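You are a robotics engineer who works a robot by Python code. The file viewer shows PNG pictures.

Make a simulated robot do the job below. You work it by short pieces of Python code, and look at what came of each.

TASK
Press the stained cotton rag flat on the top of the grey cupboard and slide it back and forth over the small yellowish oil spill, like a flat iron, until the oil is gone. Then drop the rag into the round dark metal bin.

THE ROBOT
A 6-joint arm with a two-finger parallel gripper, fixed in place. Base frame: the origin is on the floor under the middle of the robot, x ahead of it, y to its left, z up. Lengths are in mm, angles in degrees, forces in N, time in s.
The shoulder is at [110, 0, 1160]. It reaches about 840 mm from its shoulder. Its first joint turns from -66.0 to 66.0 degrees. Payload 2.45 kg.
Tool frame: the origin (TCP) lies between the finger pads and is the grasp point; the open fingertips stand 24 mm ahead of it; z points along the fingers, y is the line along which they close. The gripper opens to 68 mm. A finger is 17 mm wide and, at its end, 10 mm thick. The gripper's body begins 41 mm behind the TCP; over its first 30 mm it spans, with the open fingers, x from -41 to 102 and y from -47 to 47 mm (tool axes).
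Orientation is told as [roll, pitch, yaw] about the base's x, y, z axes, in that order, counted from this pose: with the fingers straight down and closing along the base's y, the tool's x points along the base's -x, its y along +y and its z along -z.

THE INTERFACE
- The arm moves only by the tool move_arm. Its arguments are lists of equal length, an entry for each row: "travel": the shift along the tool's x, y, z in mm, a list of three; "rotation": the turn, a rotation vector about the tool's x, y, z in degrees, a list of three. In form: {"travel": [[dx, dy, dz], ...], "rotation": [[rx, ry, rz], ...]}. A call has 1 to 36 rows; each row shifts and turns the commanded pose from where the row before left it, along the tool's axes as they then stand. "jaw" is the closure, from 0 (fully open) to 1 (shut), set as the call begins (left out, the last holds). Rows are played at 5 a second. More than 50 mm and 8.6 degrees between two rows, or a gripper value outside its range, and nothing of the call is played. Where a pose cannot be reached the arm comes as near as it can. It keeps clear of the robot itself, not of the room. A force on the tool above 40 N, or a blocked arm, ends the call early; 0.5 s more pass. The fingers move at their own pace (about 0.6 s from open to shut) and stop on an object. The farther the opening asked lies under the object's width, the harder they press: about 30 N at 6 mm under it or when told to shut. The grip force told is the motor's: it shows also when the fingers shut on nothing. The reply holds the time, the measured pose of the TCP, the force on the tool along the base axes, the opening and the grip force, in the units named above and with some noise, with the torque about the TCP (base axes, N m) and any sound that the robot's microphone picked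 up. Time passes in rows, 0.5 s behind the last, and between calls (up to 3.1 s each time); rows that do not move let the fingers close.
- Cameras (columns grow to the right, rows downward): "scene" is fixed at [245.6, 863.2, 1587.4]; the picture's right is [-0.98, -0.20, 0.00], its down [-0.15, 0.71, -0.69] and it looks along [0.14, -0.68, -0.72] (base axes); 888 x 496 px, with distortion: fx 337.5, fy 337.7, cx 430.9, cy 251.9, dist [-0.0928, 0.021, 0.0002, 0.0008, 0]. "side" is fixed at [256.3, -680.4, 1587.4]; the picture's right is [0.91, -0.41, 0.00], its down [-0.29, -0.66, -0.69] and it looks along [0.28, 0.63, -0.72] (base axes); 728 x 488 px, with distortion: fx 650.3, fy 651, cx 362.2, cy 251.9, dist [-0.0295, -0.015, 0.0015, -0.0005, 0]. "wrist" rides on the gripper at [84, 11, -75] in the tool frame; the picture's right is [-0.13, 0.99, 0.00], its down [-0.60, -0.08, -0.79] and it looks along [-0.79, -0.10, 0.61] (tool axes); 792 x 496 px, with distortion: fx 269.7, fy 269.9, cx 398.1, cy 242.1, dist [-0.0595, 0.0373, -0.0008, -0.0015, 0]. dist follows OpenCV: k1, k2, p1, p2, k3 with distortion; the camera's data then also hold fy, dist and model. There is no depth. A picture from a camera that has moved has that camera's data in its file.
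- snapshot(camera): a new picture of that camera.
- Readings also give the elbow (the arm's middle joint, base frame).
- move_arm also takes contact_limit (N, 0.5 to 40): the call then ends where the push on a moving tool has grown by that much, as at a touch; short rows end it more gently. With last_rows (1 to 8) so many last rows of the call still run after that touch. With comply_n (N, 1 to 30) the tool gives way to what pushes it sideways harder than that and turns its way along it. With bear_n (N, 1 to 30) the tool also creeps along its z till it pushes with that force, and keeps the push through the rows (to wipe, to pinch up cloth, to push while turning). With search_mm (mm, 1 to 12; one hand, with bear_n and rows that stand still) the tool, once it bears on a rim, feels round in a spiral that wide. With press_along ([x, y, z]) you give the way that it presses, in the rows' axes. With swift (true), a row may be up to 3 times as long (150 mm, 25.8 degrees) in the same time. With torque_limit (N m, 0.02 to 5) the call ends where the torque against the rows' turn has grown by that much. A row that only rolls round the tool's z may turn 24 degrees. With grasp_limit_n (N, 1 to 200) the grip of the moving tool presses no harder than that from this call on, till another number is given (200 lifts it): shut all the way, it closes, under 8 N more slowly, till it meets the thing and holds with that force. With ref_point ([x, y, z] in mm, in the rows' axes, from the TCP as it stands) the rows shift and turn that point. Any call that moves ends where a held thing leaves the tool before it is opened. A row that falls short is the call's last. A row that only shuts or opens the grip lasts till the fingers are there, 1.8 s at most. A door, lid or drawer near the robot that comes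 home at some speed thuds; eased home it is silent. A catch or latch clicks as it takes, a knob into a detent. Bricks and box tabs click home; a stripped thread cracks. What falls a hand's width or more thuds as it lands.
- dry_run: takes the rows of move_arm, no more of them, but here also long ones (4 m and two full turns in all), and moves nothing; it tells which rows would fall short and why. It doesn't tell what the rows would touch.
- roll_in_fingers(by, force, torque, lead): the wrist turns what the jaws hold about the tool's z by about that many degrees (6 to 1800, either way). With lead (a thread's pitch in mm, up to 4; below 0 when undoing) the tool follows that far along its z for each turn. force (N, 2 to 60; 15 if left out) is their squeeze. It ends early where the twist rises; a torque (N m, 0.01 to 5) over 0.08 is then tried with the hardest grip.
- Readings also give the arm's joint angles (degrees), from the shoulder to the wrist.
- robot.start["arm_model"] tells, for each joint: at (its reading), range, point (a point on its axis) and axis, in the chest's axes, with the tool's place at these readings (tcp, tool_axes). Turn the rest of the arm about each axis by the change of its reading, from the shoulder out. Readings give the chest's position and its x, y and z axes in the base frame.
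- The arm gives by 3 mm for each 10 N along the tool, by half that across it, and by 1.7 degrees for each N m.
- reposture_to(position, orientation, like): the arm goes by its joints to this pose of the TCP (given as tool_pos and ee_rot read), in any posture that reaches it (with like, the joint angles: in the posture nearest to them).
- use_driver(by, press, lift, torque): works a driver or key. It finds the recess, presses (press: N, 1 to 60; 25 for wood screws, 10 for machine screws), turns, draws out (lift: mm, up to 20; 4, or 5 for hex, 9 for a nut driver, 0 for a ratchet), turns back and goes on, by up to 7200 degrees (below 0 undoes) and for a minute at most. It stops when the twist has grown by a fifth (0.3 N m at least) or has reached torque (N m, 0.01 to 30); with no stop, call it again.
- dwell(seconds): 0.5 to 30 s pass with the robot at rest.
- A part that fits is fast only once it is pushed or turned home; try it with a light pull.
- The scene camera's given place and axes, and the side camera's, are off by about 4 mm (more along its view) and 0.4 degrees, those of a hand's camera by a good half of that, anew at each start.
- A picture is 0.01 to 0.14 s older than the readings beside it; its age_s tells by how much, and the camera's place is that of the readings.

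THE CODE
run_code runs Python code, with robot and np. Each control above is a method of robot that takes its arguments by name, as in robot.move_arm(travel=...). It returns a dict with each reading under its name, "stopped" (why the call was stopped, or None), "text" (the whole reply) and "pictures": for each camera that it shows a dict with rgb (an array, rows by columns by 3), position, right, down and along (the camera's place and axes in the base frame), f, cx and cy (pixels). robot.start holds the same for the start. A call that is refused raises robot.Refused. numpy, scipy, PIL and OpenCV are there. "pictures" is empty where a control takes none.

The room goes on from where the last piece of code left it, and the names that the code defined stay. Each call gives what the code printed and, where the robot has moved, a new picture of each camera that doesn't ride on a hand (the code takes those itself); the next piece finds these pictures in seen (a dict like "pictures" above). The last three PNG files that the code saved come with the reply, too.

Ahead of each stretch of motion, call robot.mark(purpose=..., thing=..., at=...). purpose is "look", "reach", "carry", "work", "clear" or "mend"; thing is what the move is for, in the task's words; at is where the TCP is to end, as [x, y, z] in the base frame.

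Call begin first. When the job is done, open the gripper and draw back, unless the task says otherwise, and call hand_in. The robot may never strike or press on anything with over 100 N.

Request:
begin()

```text
The code runs in /workdir/runs/start0.
t: 0.0
tool_pos: [382.5, 207.9, 1130.9]
ee_rot: [0.1, -0.1, 0.0]
wrist_force: [0.7, 0.3, -0.8]
moment: [0.02, 0.0, -0.03]
width: 68.2
finger_force: 0.0
joint angles: [-37.4, 2.4, 0.0, 121.4, 0.0, 56.1, 37.4]
elbow: [143.7, 22.3, 1473.0]
chest position: [110.2, -0.2, 1160.1]
chest axes: [[1.0, 0.0004, 0.0], [-0.0004, 1.0, 0.0], [0.0, 0.0, 1.0]]
at 0 s; pictures: scene, side
```

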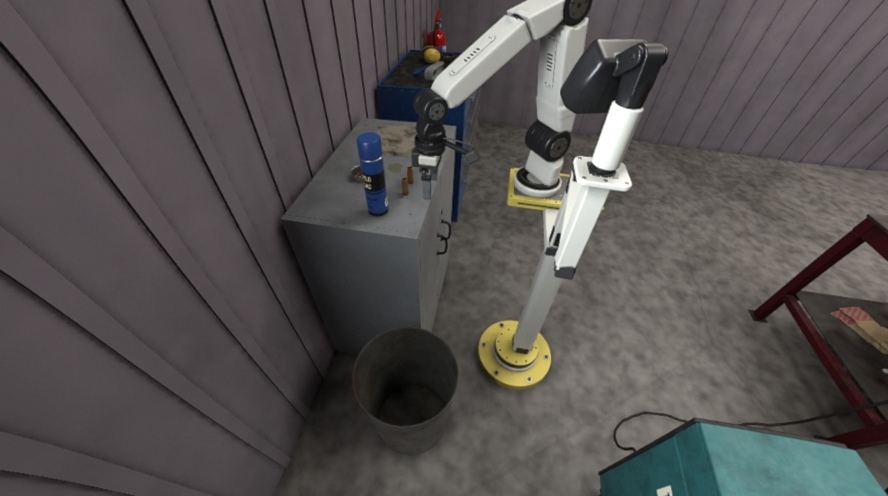

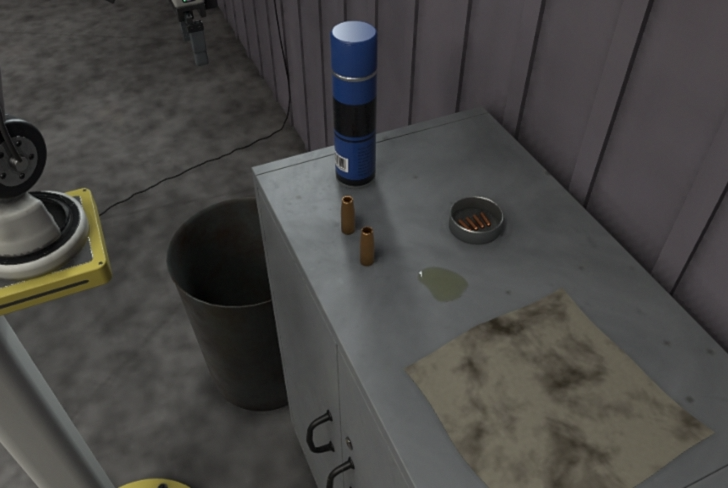

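```python
import numpy as np, cv2
from PIL import Image
print(robot.start.keys())
for k,v in robot.start.items():
    if k!='pictures': print(k, v)
P=robot.start['pictures']
for k,v in P.items():
    print(k,{a:(b if a!='rgb' else b.shape) for a,b in v.items()})
w=robot.snapshot(camera='wrist')
print(w['text'])
wp=w['pictures']['wrist']
print({a:(b if a!='rgb' else b.shape) for a,b in wp.items()})
Image.fromarray(P['side']['rgb']).resize((728*2,488*2),Image.LANCZOS).save('side.png')
Image.fromarray(P['scene']['rgb'][80:480,250:580]).resize((330*3,400*3),Image.LANCZOS).save('scene.png')
Image.fromarray(wp['rgb']).resize((792*2,496*2),Image.LANCZOS).save('wrist.png')
```

```text
dict_keys(['stopped', 'text', 't', 'tool_pos', 'ee_rot', 'wrist_force', 'moment', 'width', 'finger_force', 'joint angles', 'elbow', 'chest position', 'chest axes', 'pictures', 'arm_model'])
stopped None
text t: 0.0
tool_pos: [382.5, 207.9, 1130.9]
ee_rot: [0.1, -0.1, 0.0]
wrist_force: [0.7, 0.3, -0.8]
moment: [0.02, 0.0, -0.03]
width: 68.2
finger_force: 0.0
joint angles: [-37.4, 2.4, 0.0, 121.4, 0.0, 56.1, 37.4]
elbow: [143.7, 22.3, 1473.0]
chest position: [110.2, -0.2, 1160.1]
chest axes: [[1.0, 0.0004, 0.0], [-0.0004, 1.0, 0.0], [0.0, 0.0, 1.0]]
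t 0.0
tool_pos [382.5, 207.9, 1130.9]
ee_rot [0.1, -0.1, 0.0]
wrist_force [0.7, 0.3, -0.8]
moment [0.02, 0.0, -0.03]
width 68.2
finger_force 0.0
joint angles [-37.4, 2.4, 0.0, 121.4, 0.0, 56.1, 37.4]
elbow [143.7, 22.3, 1473.0]
chest position [110.2, -0.2, 1160.1]
chest axes [[1.0, 0.0004, 0.0], [-0.0004, 1.0, 0.0], [0.0, 0.0, 1.0]]
arm_model {'at': [-37.41, 2.37, 0.0, 121.41, 0.02, 56.12, 37.39], 'range': [[-64.0, 64.0], [-18.0, 155.0], [0.0, 0.0], [2.0, 147.0], [-164.0, 164.0], [-115.0, 115.0], [-172.0, 172.0]], 'point': [[0.0, 0.0, -118.0], [0.0, 0.0, 0.0], [3.1, 2.4, 95.0], [33.2, 25.4, 315.3], [118.3, 90.5, 278.1], [272.4, 208.3, 148.3], [272.5, 208.4, 82.3]], 'axis': [[0.0, 0.0, -1.0], [-0.6074, 0.7944, 0.0], [0.0, 0.0, 0.0], [-0.6074, 0.7944, 0.0], [0.6602, 0.5049, -0.5561], [-0.6073, 0.7945, 0.0003], [0.0012, 0.0013, -1.0]], 'slides': [False, False, False, False, False, False, False], 'tcp': [272.6, 208.5, -28.7], 'tool_axes': [[-1.0, -0.0002, -0.0012], [-0.0002, 1.0, 0.0013], [0.0012, 0.0013, -1.0]]}
scene {'position': array([ 245.6,  863.2, 1587.4]), 'right': array([-0.9793, -0.2024,  0.    ]), 'down': array([-0.1459,  0.7057, -0.6933]), 'along': array([ 0.1404, -0.679 , -0.7206]), 'f': 337.5, 'cx': 430.9, 'cy': 251.9, 'fy': 337.7, 'dist': array([-0.0928,  0.021 ,  0.0002,  0.0008,  0.    ]), 'model': 'radial', 'age_s': 0.133, 'rgb': (496, 888, 3)}
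wrist {'position': array([ 299.1,  219.1, 1205.1]), 'right': array([0.1293, 0.9916, 0.001 ]), 'down': array([ 0.6033, -0.0795,  0.7935]), 'along': array([ 0.7869, -0.102 , -0.6085]), 'f': 269.7, 'cx': 398.1, 'cy': 242.1, 'fy': 269.9, 'dist': array([-0.0595,  0.0373, -0.0008, -0.0015,  0.    ]), 'model': 'radial', 'age_s': 0.128, 'rgb': (496, 792, 3)}
side {'position': array([ 256.3, -680.4, 1587.4]), 'right': array([ 0.9141, -0.4054,  0.    ]), 'down': array([-0.2935, -0.6619, -0.6897]), 'along': array([ 0.2796,  0.6305, -0.724 ]), 'f': 650.3, 'cx': 362.2, 'cy': 251.9, 'fy': 651.0, 'dist': array([-0.0295, -0.015 ,  0.0015, -0.0005,  0.    ]), 'model': 'radial', 'age_s': 0.133, 'rgb': (488, 728, 3)}
taken
{'position': array([ 299.1,  219.1, 1205.1]), 'right': array([0.1293, 0.9916, 0.001 ]), 'down': array([ 0.6033, -0.0795,  0.7935]), 'along': array([ 0.7869, -0.102 , -0.6085]), 'f': 269.7, 'cx': 398.1, 'cy': 242.1, 'fy': 269.9, 'dist': array([-0.0595,  0.0373, -0.0008, -0.0015,  0.    ]), 'model': 'radial', 'age_s': 0.128, 'rgb': (496, 792, 3)}
at 0 s; pictures: side.png, scene.png, wrist.png
```

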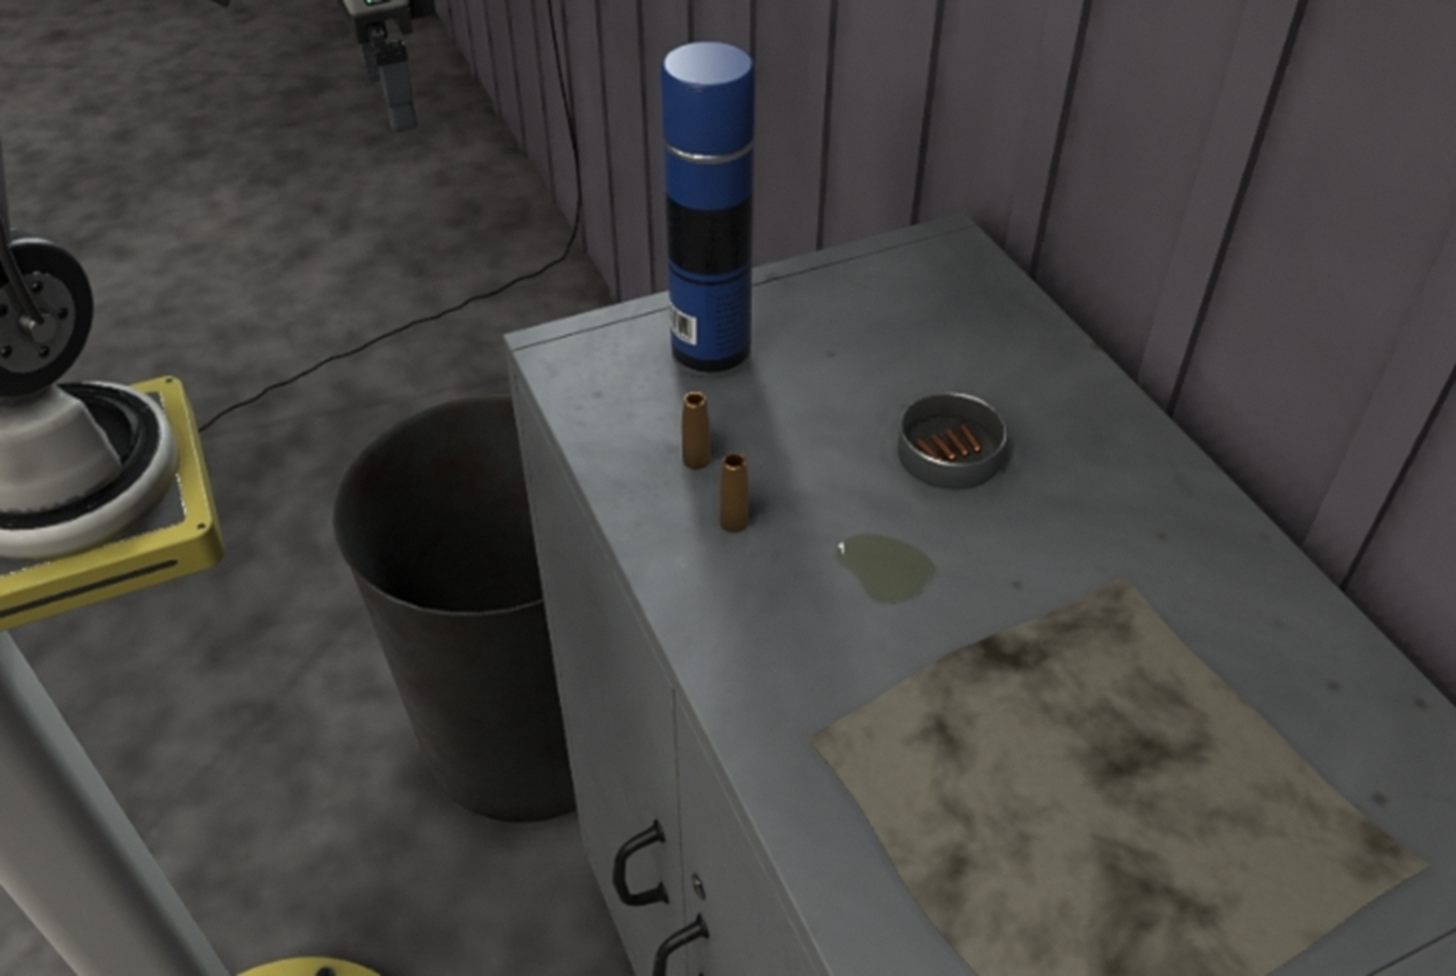

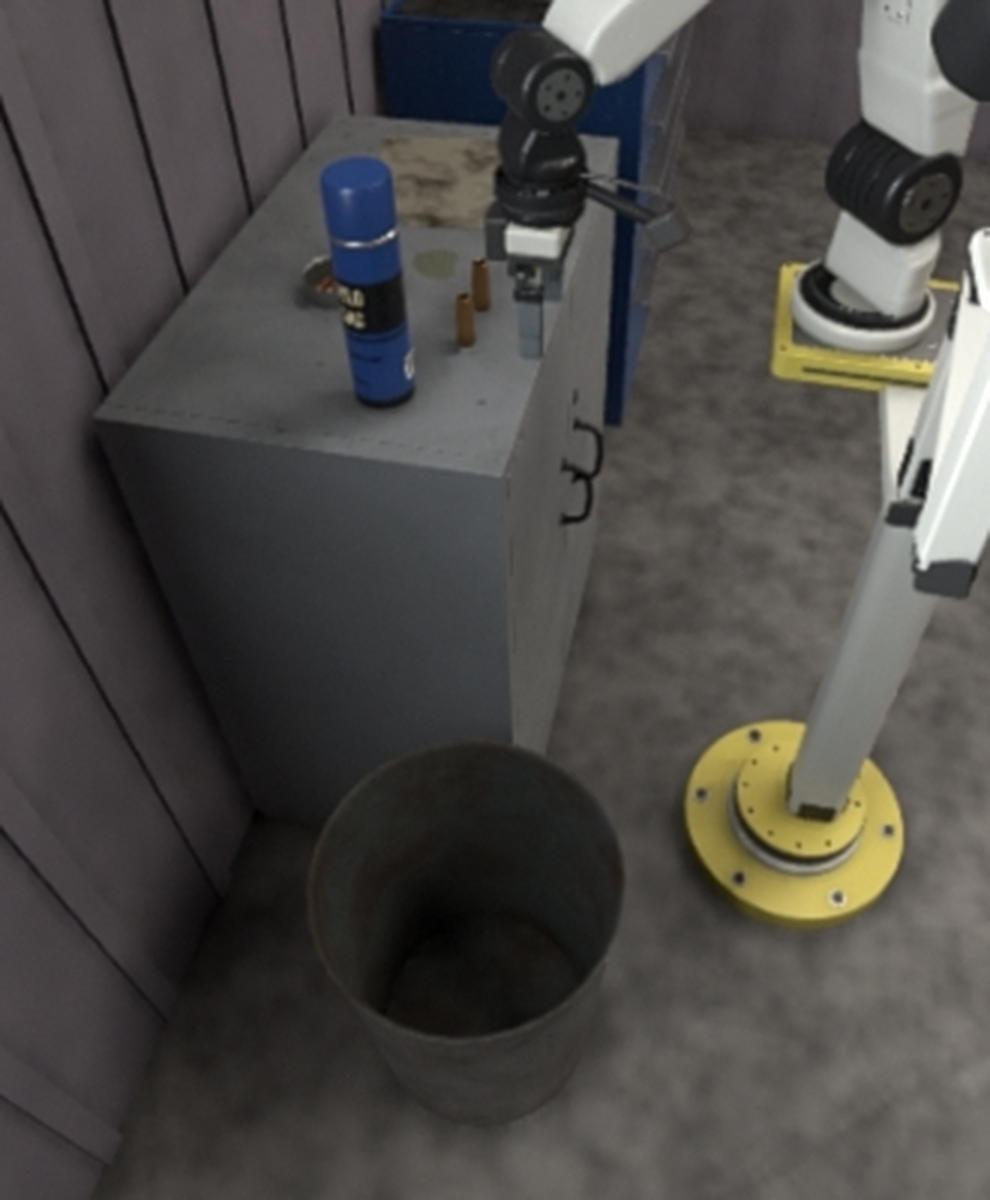

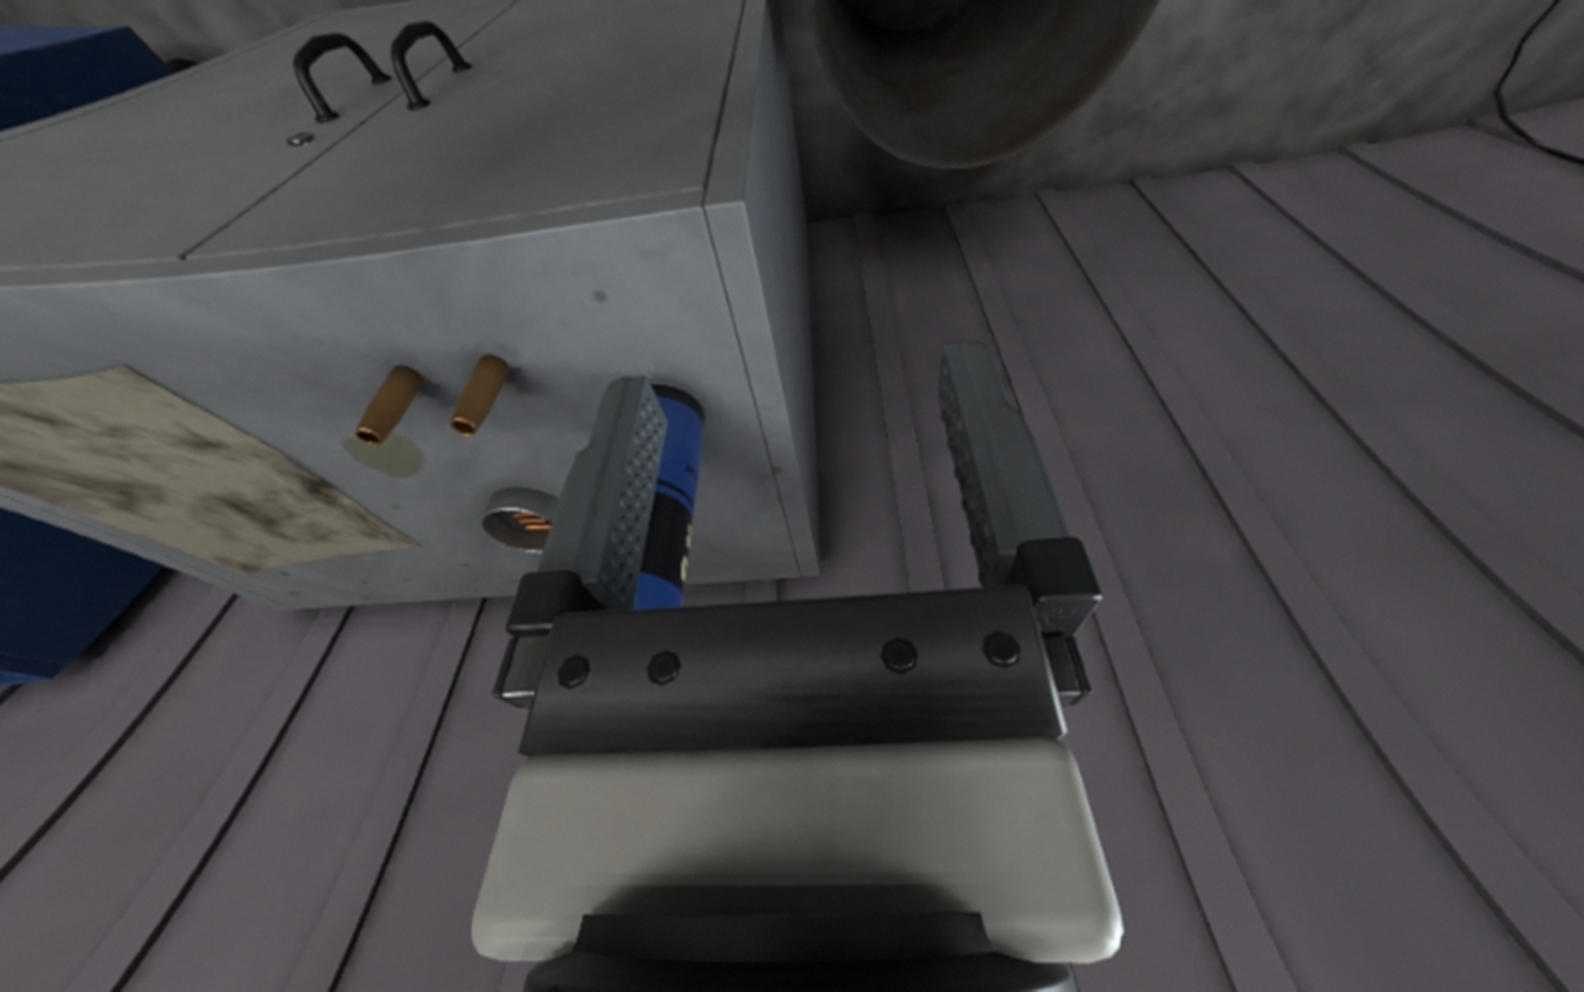

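```python
C0={'scene':P['scene'],'side':P['side'],'wrist':wp}
def K(c): return np.array([[c['f'],0,c['cx']],[0,c['fy'],c['cy']],[0,0,1.]])
def Rm(c): return np.array([c['right'],c['down'],c['along']],float)
def ray(c,uv):
    n=cv2.undistortPointsIter(np.array([[uv]],float),K(c),np.array(c['dist'],float),None,None,(3,100,1e-9))[0,0]
    d=Rm(c).T@np.array([n[0],n[1],1]); return np.array(c['position'],float), d/np.linalg.norm(d)
def proj(c,X):
    X=np.atleast_2d(np.array(X,float)); Y=(X-c['position'])@Rm(c).T
    return cv2.projectPoints(Y,np.zeros(3),np.zeros(3),K(c),np.array(c['dist'],float))[0][:,0]
def onz(c,uv,z):
    o,d=ray(c,uv); return o+d*(z-o[2])/d[2]
def tri(obs):
    A=np.zeros((3,3));b=np.zeros(3);rs=[]
    for c,uv in obs:
        o,d=ray(c,uv);M=np.eye(3)-np.outer(d,d);A+=M;b+=M@o;rs.append((o,M))
    X=np.linalg.solve(A,b); return X,[round(float(np.linalg.norm(M@(X-o))),1) for o,M in rs]
sc=lambda u,v:(C0['scene'],(250+(u+.5)/3-.5,80+(v+.5)/3-.5))
sd=lambda u,v:(C0['side'],((u+.5)/2-.5,(v+.5)/2-.5))
wr=lambda u,v:(C0['wrist'],((u+.5)/2-.5,(v+.5)/2-.5))
np.set_printoptions(precision=1,suppress=True)
pts={'corner FL':[sc(502,476),sd(505,335),wr(745,202)],
'corner BL':[sc(95,417),sd(968,216),wr(819,574)],
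'oil':[sc(436,264),sd(888,567),wr(386,455)],
'noz1 top':[sc(465,294),sd(694,398),wr(463,427)],
'noz2 top':[sc(480,260),sd(734,460),wr(370,437)],
'rag c1':[sd(812,741),wr(125,366)],
'rag c2':[sd(1127,579),wr(420,545)],
'rag c3':[sd(1428,868),wr(247,573),sc(382,138)],
'can top':[sc(357,172),sd(708,63)],
'spot':[sd(598,394),wr(599,296),sc(482,402)],
}
for k,o in pts.items(): print(k,*tri(o))
```

```text
corner FL [432.3 171.6 900.7] [2.1, 1.2, 1.9]
corner BL [879.1 168.4 897.2] [2.4, 1.6, 3.2]
oil [ 600.8 -183.8  901.7] [1.3, 0.4, 1.5]
noz1 top [519.7 -31.6 964.9] [2.7, 1.1, 2.9]
noz2 top [ 520.4 -101.   964.6] [3.0, 1.2, 3.2]
rag c1 [ 489.8 -289.9  901.3] [1.3, 1.3]
rag c2 [ 747.9 -260.4  900.4] [0.1, 0.1]
rag c3 [ 780.8 -513.8  898.6] [1.3, 2.0, 0.7]
can top [ 578.8   74.9 1158.6] [0.1, 0.1]
spot [477.6  67.8 902.4] [0.6, 1.2, 1.3]
at 0 s; pictures: none, as the robot has not moved
```

```python
def ortho(c,z=900,x0=380,x1=930,y0=-680,y1=220,s=1.5):
    # image: up=+x, left=+y
    xs=np.arange(x1,x0,-1/s);ys=np.arange(y1,y0,-1/s)
    X,Y=np.meshgrid(xs,ys,indexing='ij')
    W=np.stack([X.ravel(),Y.ravel(),np.full(X.size,z)],1)
    Yc=(W-c['position'])@Rm(c).T
    xn=Yc[:,0]/Yc[:,2];yn=Yc[:,1]/Yc[:,2];r2=xn*xn+yn*yn;k1,k2,p1,p2,k3=c['dist']
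    g=1+k1*r2+k2*r2**2+k3*r2**3
    u=c['f']*(xn*g+2*p1*xn*yn+p2*(r2+2*xn*xn))+c['cx'];v=c['fy']*(yn*g+p1*(r2+2*yn*yn)+2*p2*xn*yn)+c['cy']
    u[Yc[:,2]<=0]=-99
    im=cv2.remap(c['rgb'],u.reshape(X.shape).astype('f4'),v.reshape(X.shape).astype('f4'),cv2.INTER_CUBIC)
    im=np.clip(im*1.4,0,255).astype('u1').copy()
    for x in range(int(np.ceil(x0/50)*50),int(x1),50):
        r=int((x1-x)*s)
        for y in range(int(np.ceil(y0/50)*50),int(y1),50):
            cc=int((y1-y)*s); cv2.drawMarker(im,(cc,r),(255,0,0),cv2.MARKER_CROSS,5,1)
        cv2.putText(im,str(x),(2,r+4),0,0.4,(255,255,0),1)
    for y in range(int(np.ceil(y0/50)*50),int(y1),50):
        cv2.putText(im,str(y),(int((y1-y)*s)-14,12),0,0.4,(255,255,0),1)
    return im
Image.fromarray(ortho(C0['side'])).save('o_side.png')
Image.fromarray(ortho(C0['wrist'])).save('o_wrist.png')
from scipy.optimize import least_squares
rim=[sc(310,890),sc(345,800),sc(400,760),sc(480,741),sc(560,765),sc(610,820),sc(624,880),sc(605,960),sc(550,1020),sc(470,1042),sc(390,1028),sc(330,970),
 sd(335,520),sd(360,455),sd(420,415),sd(500,396),sd(360,575),sd(420,608),sd(480,613),sd(540,603),
 wr(820,40),wr(850,115),wr(900,155),wr(960,167),wr(1030,143),wr(1100,85),wr(1155,10)]
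def res(p): return [np.linalg.norm(onz(c,uv,p[2])[:2]-p[:2])-p[3] for c,uv in rim]
r=least_squares(res,[450,350,500,150]);print(r.x,np.array(res(r.x)))
oil_px=[(838,548),(850,536),(880,535),(910,545),(935,565),(930,582),(910,598),(890,603),(870,596),(858,576),(842,562)]
print(np.array([onz(*sd(*p),900.5) for p in oil_px]))
print('noz bases',onz(*sd(696,460),900),onz(*sd(734,522),900),'tin',onz(*sd(953,455),900),onz(*sd(953,427),928),'can',onz(*sd(711,348),900))
```

```text
[429.5 399.9 489.1 177.1] [ 0.7  2.2 -1.2  1.2  2.2  1.8 -0.2  1.3  4.3  1.4  3.2  0.6 -2.2  0.8
 -1.8  1.2 -3.5 -2.8 -3.   0.6  0.6  2.6  0.4  0.2 -4.1 -4.7 -1.6]
[[ 577.4 -153.6  900.5]
 [ 590.5 -146.9  900.5]
 [ 610.5 -154.7  900.5]
 [ 625.4 -171.8  900.5]
 [ 632.1 -195.2  900.5]
 [ 621.1 -207.3  900.5]
 [ 601.4 -214.2  900.5]
 [ 586.8 -212.5  900.5]
 [ 577.2 -201.5  900.5]
 [ 578.1 -182.3  900.5]
 [ 573.9 -166.4  900.5]]
noz bases [520.5 -30.8 900. ] [ 520.6 -100.5  900. ] tin [ 700.8 -104.7  900. ] [ 698.1 -102.4  928. ] can [583.4  85.5 900. ]
at 0 s; pictures: o_side.png, o_wrist.png
```

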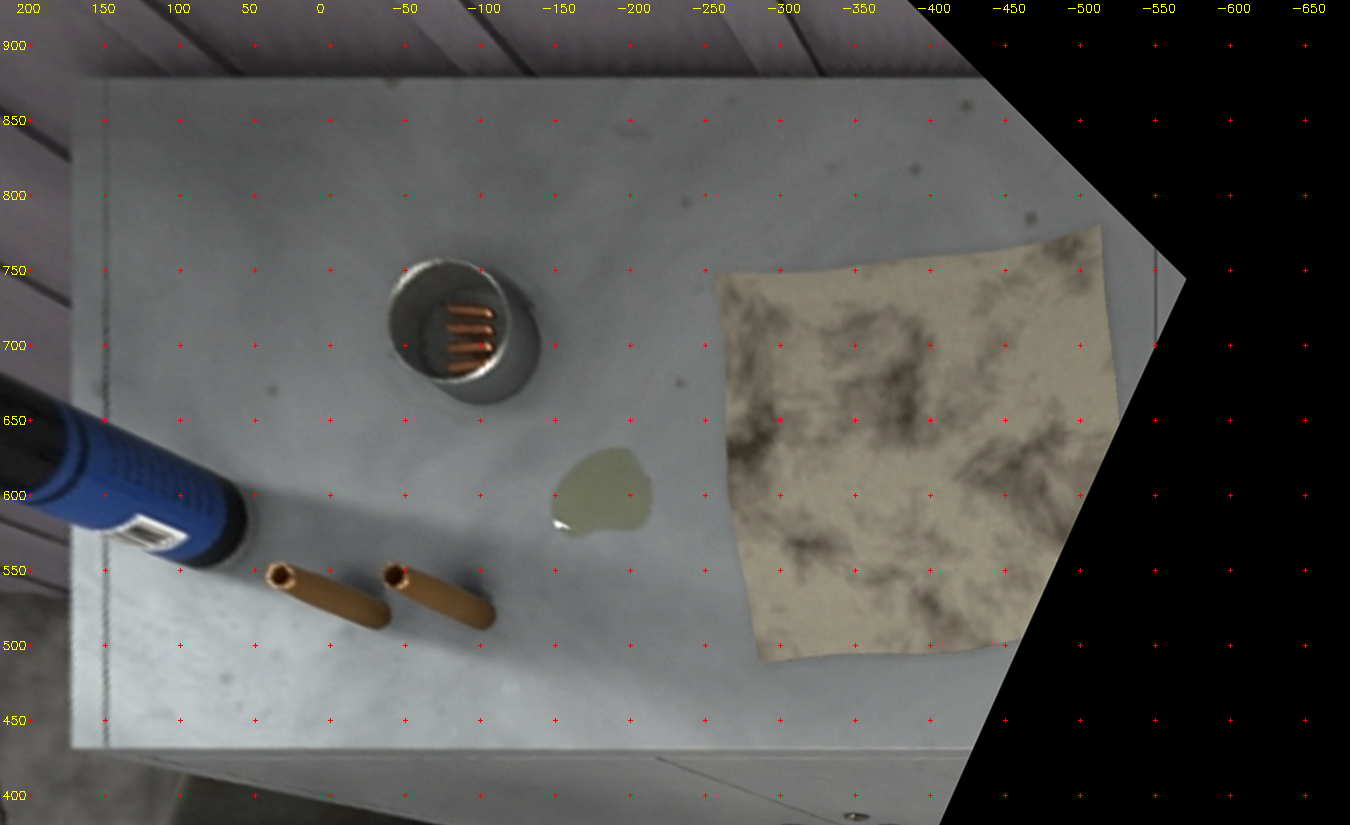

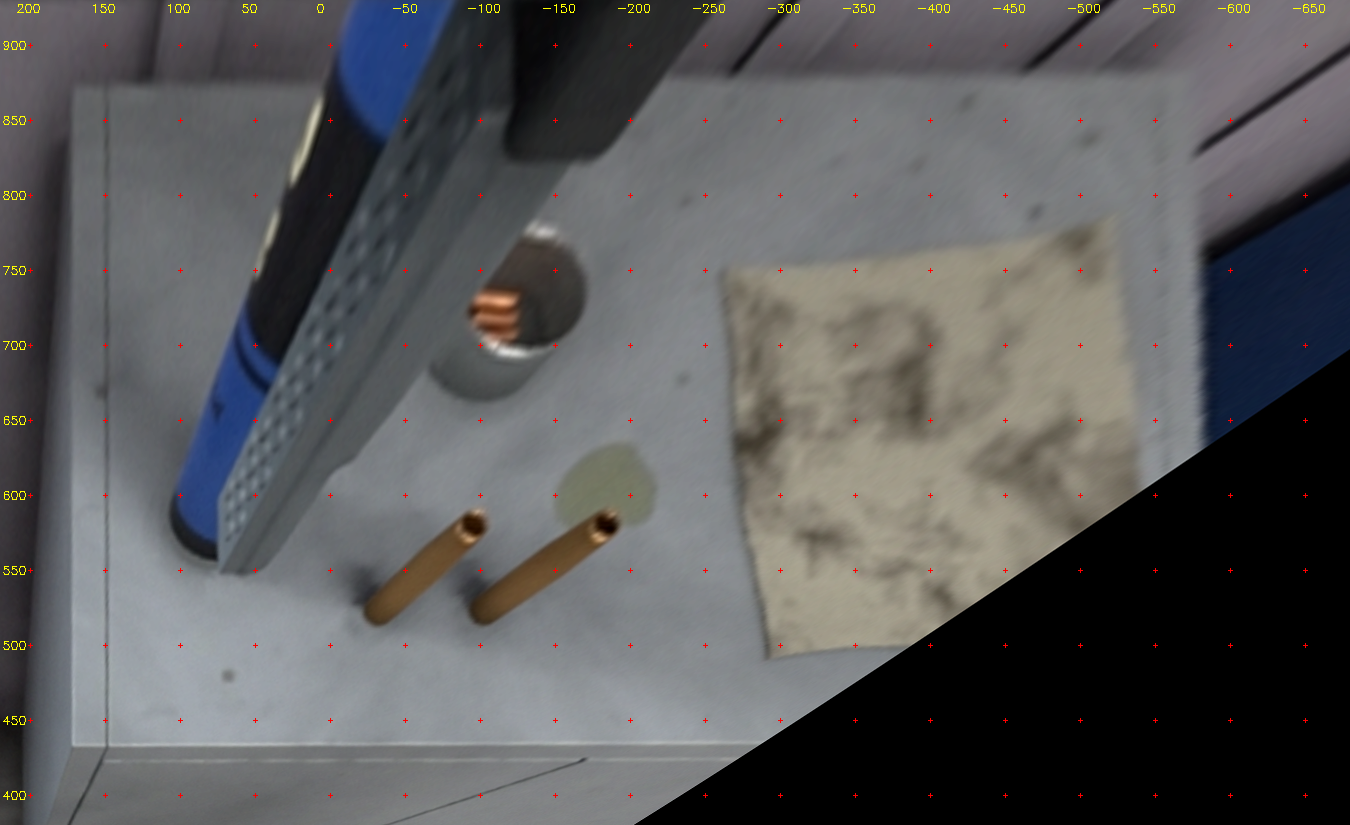

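```python
from scipy.spatial.transform import Rotation as Ro
R0=np.diag([-1.,1,-1])
def Rof(rpy): return Ro.from_euler('xyz',rpy,degrees=True).as_matrix()@R0
def rows(p,R,way):
    T=[];W=[];p=np.array(p,float)
    for q,rpy in way:
        Rn=Rof(rpy);q=np.array(q,float)
        T.append([float(a) for a in R.T@(q-p)]);W.append([float(a) for a in Ro.from_matrix(R.T@Rn).as_rotvec(degrees=True)])
        p,R=q,Rn
    return dict(travel=T,rotation=W)
def bez(ctrl,n,ease=True):
    ctrl=np.array(ctrl,float);t=np.linspace(0,1,400)[:,None]
    Q=[np.tile(c,(400,1)) for c in ctrl]
    while len(Q)>1: Q=[a*(1-t)+b*t for a,b in zip(Q[:-1],Q[1:])]
    Q=Q[0];s=np.r_[0,np.cumsum(np.linalg.norm(np.diff(Q,axis=0),axis=1))]
    v=np.ones(n)
    if ease:
        k=np.arange(n)+.5; v=np.minimum(1,np.minimum(k/2.5,(n-k)/4))
    f=np.cumsum(v)/v.sum()
    return np.stack([np.interp(f*s[-1],s,Q[:,i]) for i in range(3)],1),f
last=robot.start
p0=np.array(last['tool_pos'])
G=np.array([556,-340,934.])
Q,f=bez([p0,[400,-60,1131],[540,-340,1100],G],20)
way=[(q,[0,0,54*min(1,ff/0.92)]) for q,ff in zip(Q,f)]
rw=rows(p0,Rof([0,0,0]),way)
print(Q);print(np.linalg.norm(rw['travel'],axis=1),np.linalg.norm(rw['rotation'],axis=1))
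print('can dist',np.min(np.linalg.norm(Q[:,:2]-[581,80],axis=1)))
print(robot.dry_run(**rw)['text'])
print('plate',[onz(*sd(*p),1020) for p in [(172,378),(222,545)]], tri([sd(170,380),sc(785,375)]), tri([sd(203,526),sc(788,268)]))
```

```text
[[ 383.   200.1 1130.9]
 [ 385.1  176.6 1130.8]
 [ 389.7  137.7 1130.1]
 [ 395.8   98.9 1129. ]
 [ 403.1   60.5 1127.1]
 [ 411.6   22.2 1124.6]
 [ 421.2  -15.6 1121.2]
 [ 431.7  -53.2 1116.8]
 [ 443.1  -90.3 1111.2]
 [ 455.4 -126.9 1104.3]
 [ 468.4 -162.9 1095.7]
 [ 482.1 -198.  1085. ]
 [ 496.4 -232.  1071.7]
 [ 511.  -264.3 1054.8]
 [ 525.4 -293.7 1033.4]
 [ 538.9 -318.2 1006. ]
 [ 548.6 -333.   976.7]
 [ 553.5 -338.7  953.4]
 [ 555.5 -339.9  938.9]
 [ 556.  -340.   934. ]]
[ 7.8 23.5 39.2 39.2 39.2 39.2 39.2 39.2 39.2 39.2 39.2 39.2 39.2 39.2
 39.2 39.1 34.2 24.5 14.7  4.9] [0.7 2.1 3.5 3.5 3.5 3.5 3.5 3.5 3.5 3.5 3.5 3.5 3.5 3.5 3.5 3.5 2.3 0.
 0.  0. ]
can dist 178.97126560514377
every row is in reach
plate [array([ 184.9,   70.4, 1020. ]), array([ 192. ,  -96.4, 1020. ])] (array([ 178.9,   89.8, 1004.4]), [2.5, 2.5]) (array([ 182.4,  -74.1, 1018.1]), [1.3, 1.3])
at 0 s; pictures: scene, side
```

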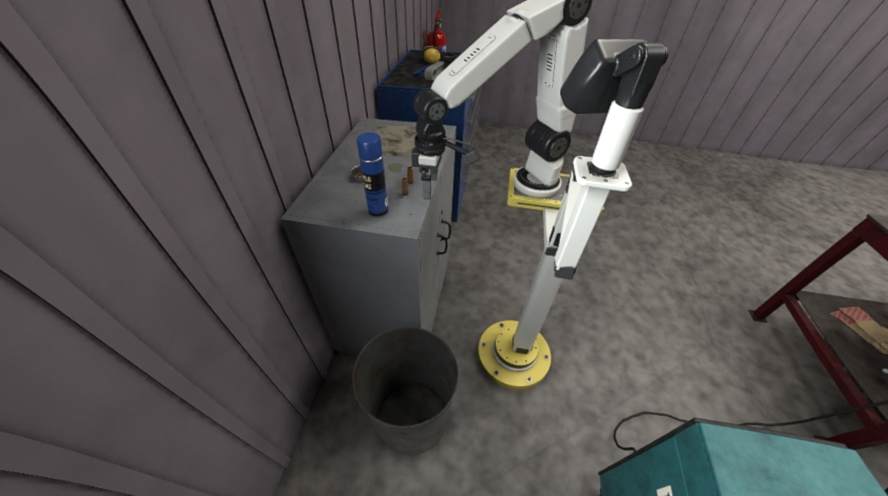

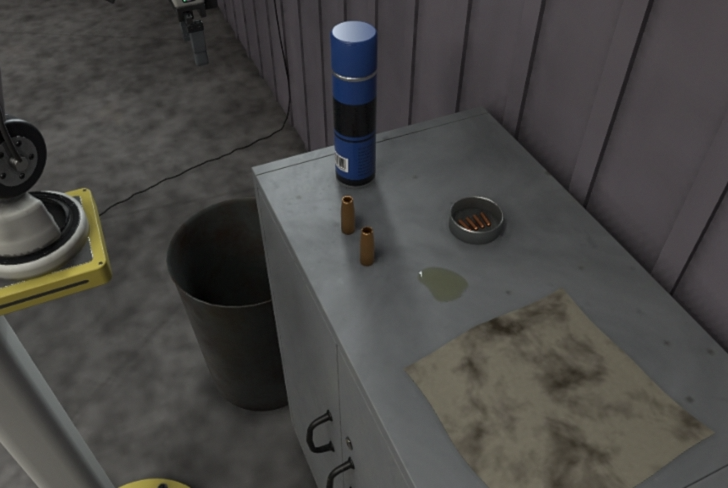

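```python
robot.mark(purpose='reach',thing='stained cotton rag',at=[556,-340,934])
last=robot.move_arm(jaw=0,**rw)
print(last['text'])
def look(tag=''):
    global W,S
    W=robot.snapshot(camera='wrist')['pictures']['wrist'];S=robot.snapshot(camera='side')['pictures']['side']
    Image.fromarray(W['rgb']).resize((792*2,496*2),Image.LANCZOS).save('wrist.png')
    Image.fromarray(ortho(S)).save('o_side.png')
    Image.fromarray(ortho(W)).save('o_wrist.png')
look()
```

```text
t: 4.4
tool_pos: [556.3, -340.1, 933.4]
ee_rot: [-0.1, 0.1, 53.8]
wrist_force: [0.2, 0.5, -0.5]
moment: [-0.02, 0.03, -0.02]
width: 68.2
finger_force: 0.0
joint angles: [37.3, 56.6, 0.0, 73.7, -0.1, 49.7, -91.0]
elbow: [332.4, -168.6, 1310.7]
joints allow a turn about the tool's z of: [260.0, -80.0]
chest position: [110.2, -0.2, 1160.1]
chest axes: [[1.0, 0.0, 0.0], [0.0, 1.0, 0.0], [0.0, 0.0, 1.0]]
at 4 s; pictures: scene, side, wrist.png, o_side.png, o_wrist.png
```

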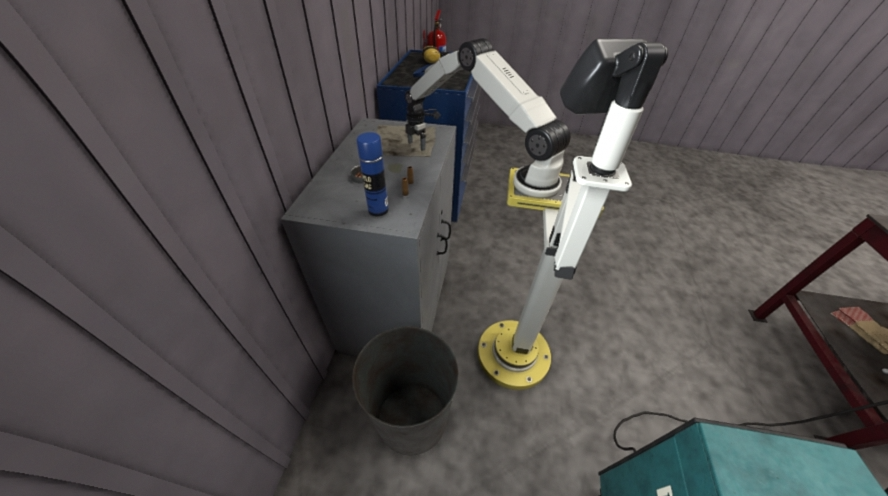

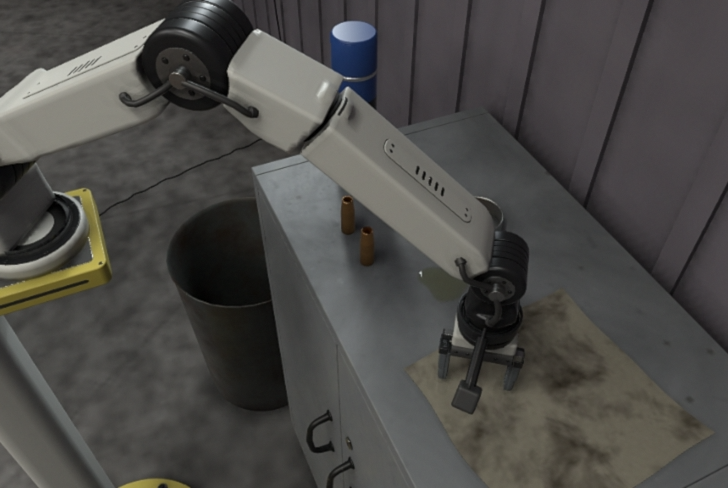

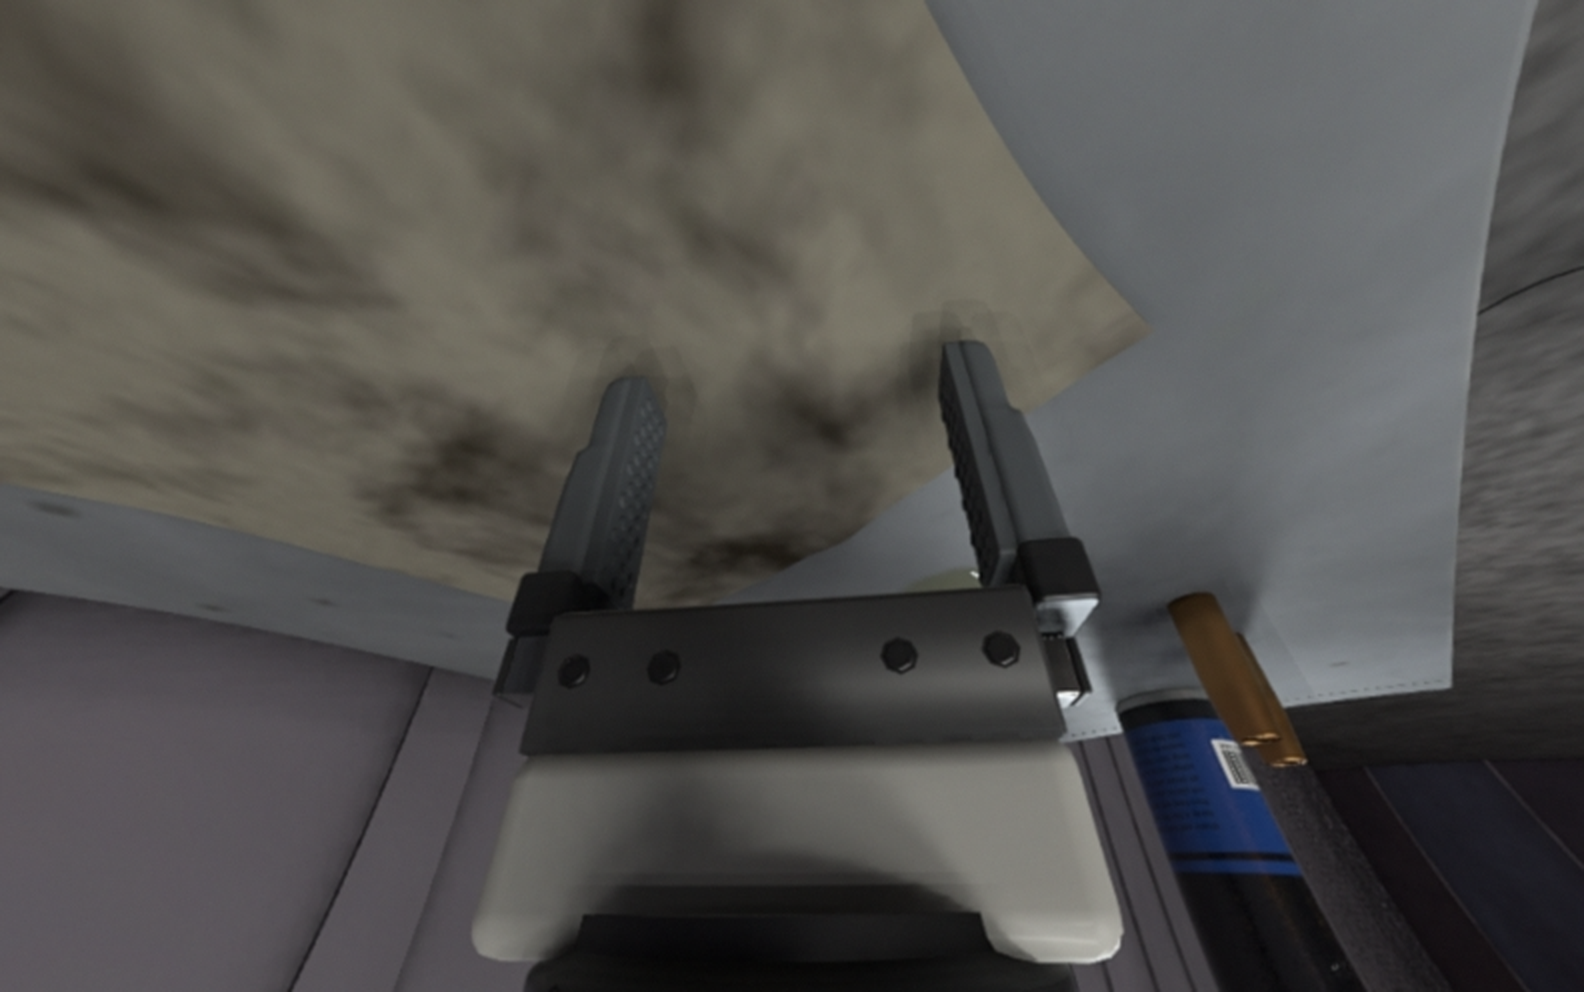

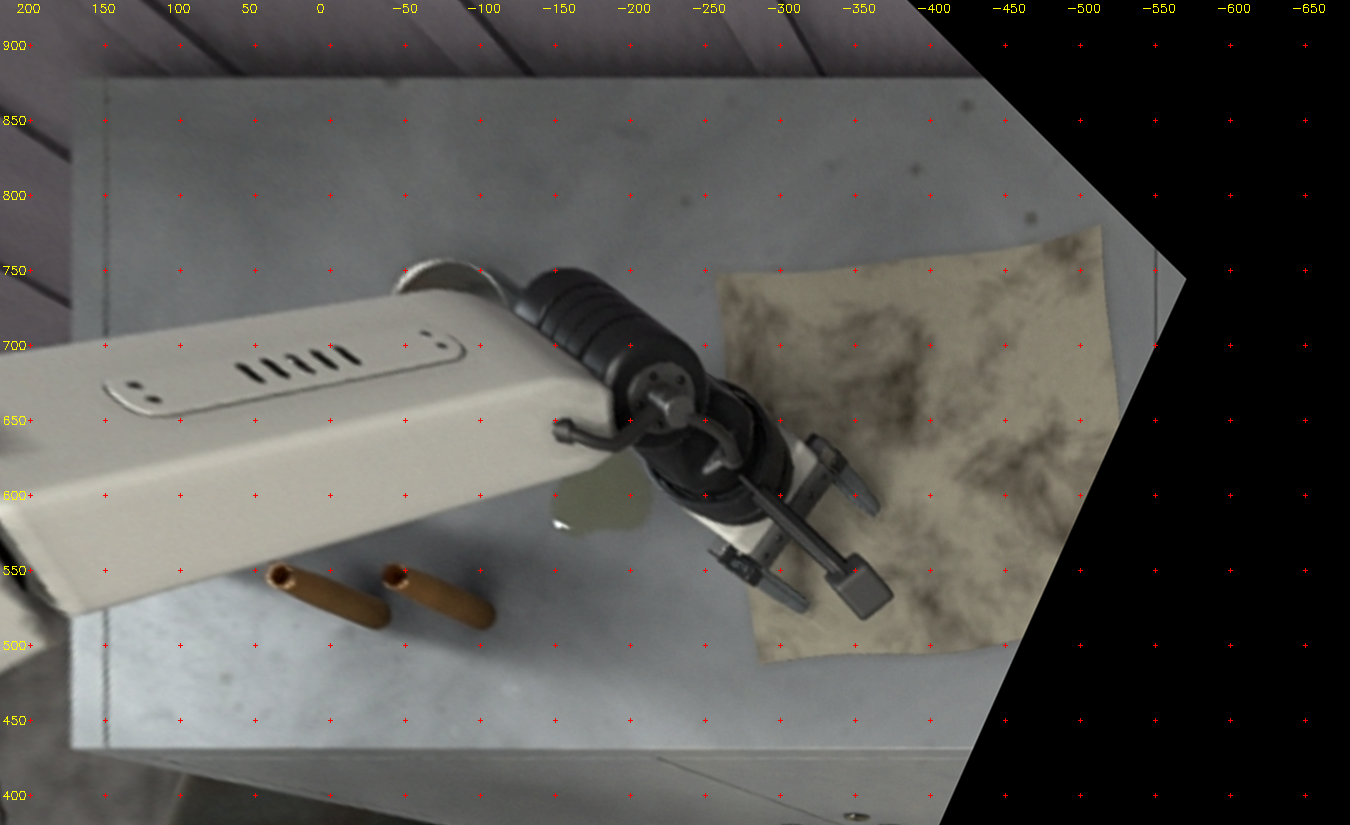

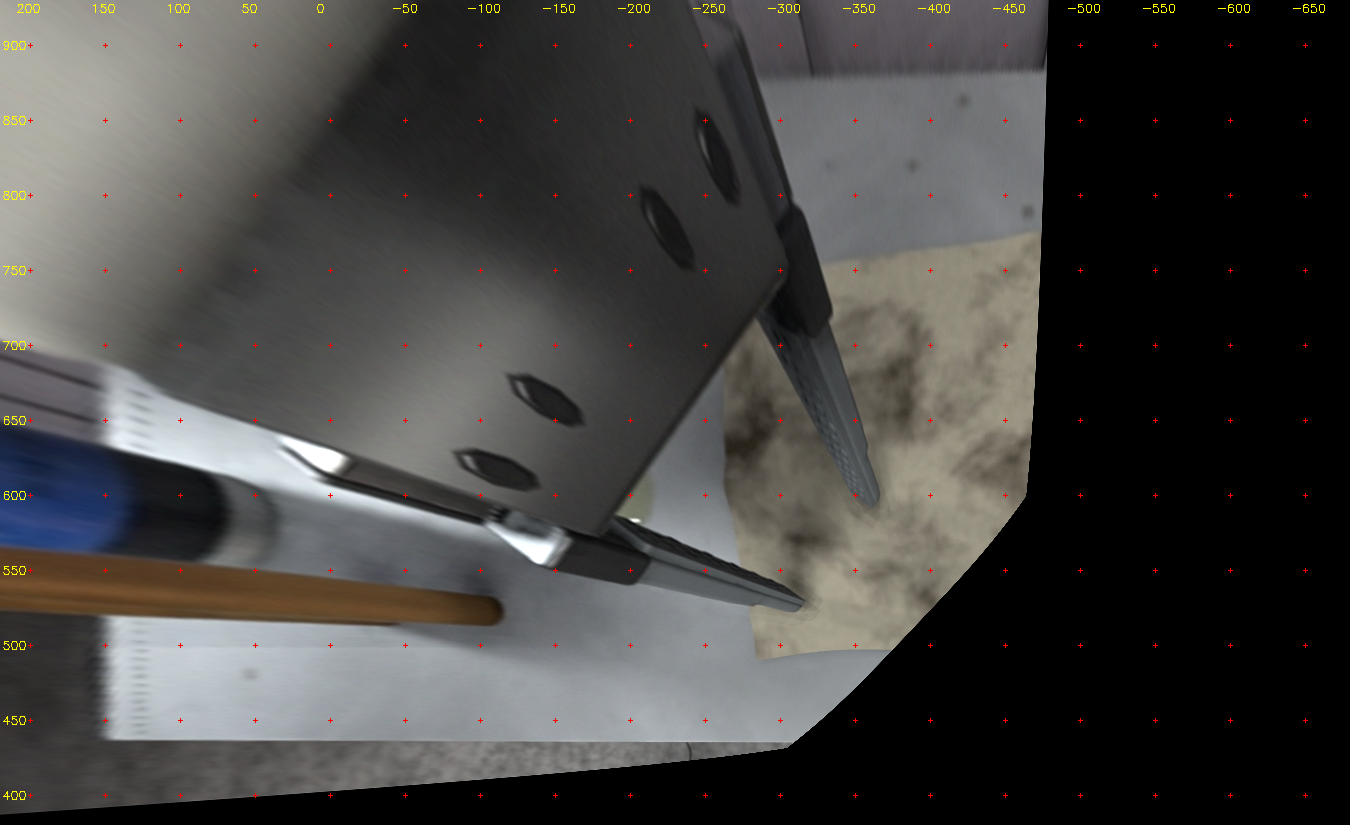

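```python
robot.mark(purpose='work',thing='stained cotton rag',at=[600,-245,925])
last=robot.move_arm(travel=[[0,0,4],[0,0,2],[0,0,0],[0,0,0],[0,0,0]],rotation=[[0,0,0]]*5,bear_n=8)
print(last['text'])
if last['stopped'] is None and last['wrist_force'][2]>4:
    p=np.array(last['tool_pos']);z=p[2]
    Q,f=bez([p,[590,-300,z],[600,-245,z]],13)
    rw=rows(p,Rof([0,0,54]),[(q,[0,0,54*(1-ff)]) for q,ff in zip(Q,f)])
    last=robot.move_arm(bear_n=8,**rw)
    print(last['text'])
look()
```

```text
t: 5.5
tool_pos: [557.9, -338.6, 926.1]
ee_rot: [-0.1, 0.1, 53.8]
wrist_force: [-1.0, 0.2, 8.0]
mean force: [-2.06, 0.22, 10.4]
moment: [0.06, 0.07, -0.01]
width: 68.2
finger_force: 0.1
joint angles: [37.2, 57.7, 0.0, 73.1, -0.2, 49.1, -90.9]
elbow: [337.1, -171.7, 1305.6]
joints allow a turn about the tool's z of: [260.0, -80.0]
chest position: [110.1, -0.1, 1160.1]
chest axes: [[1.0, 0.0, 0.0001], [0.0, 1.0, -0.0001], [-0.0001, 0.0001, 1.0]]
t: 8.7
tool_pos: [599.9, -246.9, 924.5]
ee_rot: [-0.1, 0.0, 0.1]
wrist_force: [-2.1, -2.0, 8.5]
moment: [0.12, 0.08, 0.06]
width: 67.7
finger_force: 0.0
joint angles: [26.8, 55.6, 0.0, 77.5, 0.0, 46.8, -26.9]
elbow: [358.1, -122.0, 1317.7]
joints allow a turn about the tool's z of: [200.0, -140.0]
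chest position: [110.0, -0.2, 1160.1]
chest axes: [[1.0, 0.0, 0.0002], [0.0, 1.0, 0.0], [-0.0002, 0.0, 1.0]]
at 9 s; pictures: scene, side, wrist.png, o_side.png, o_wrist.png
```

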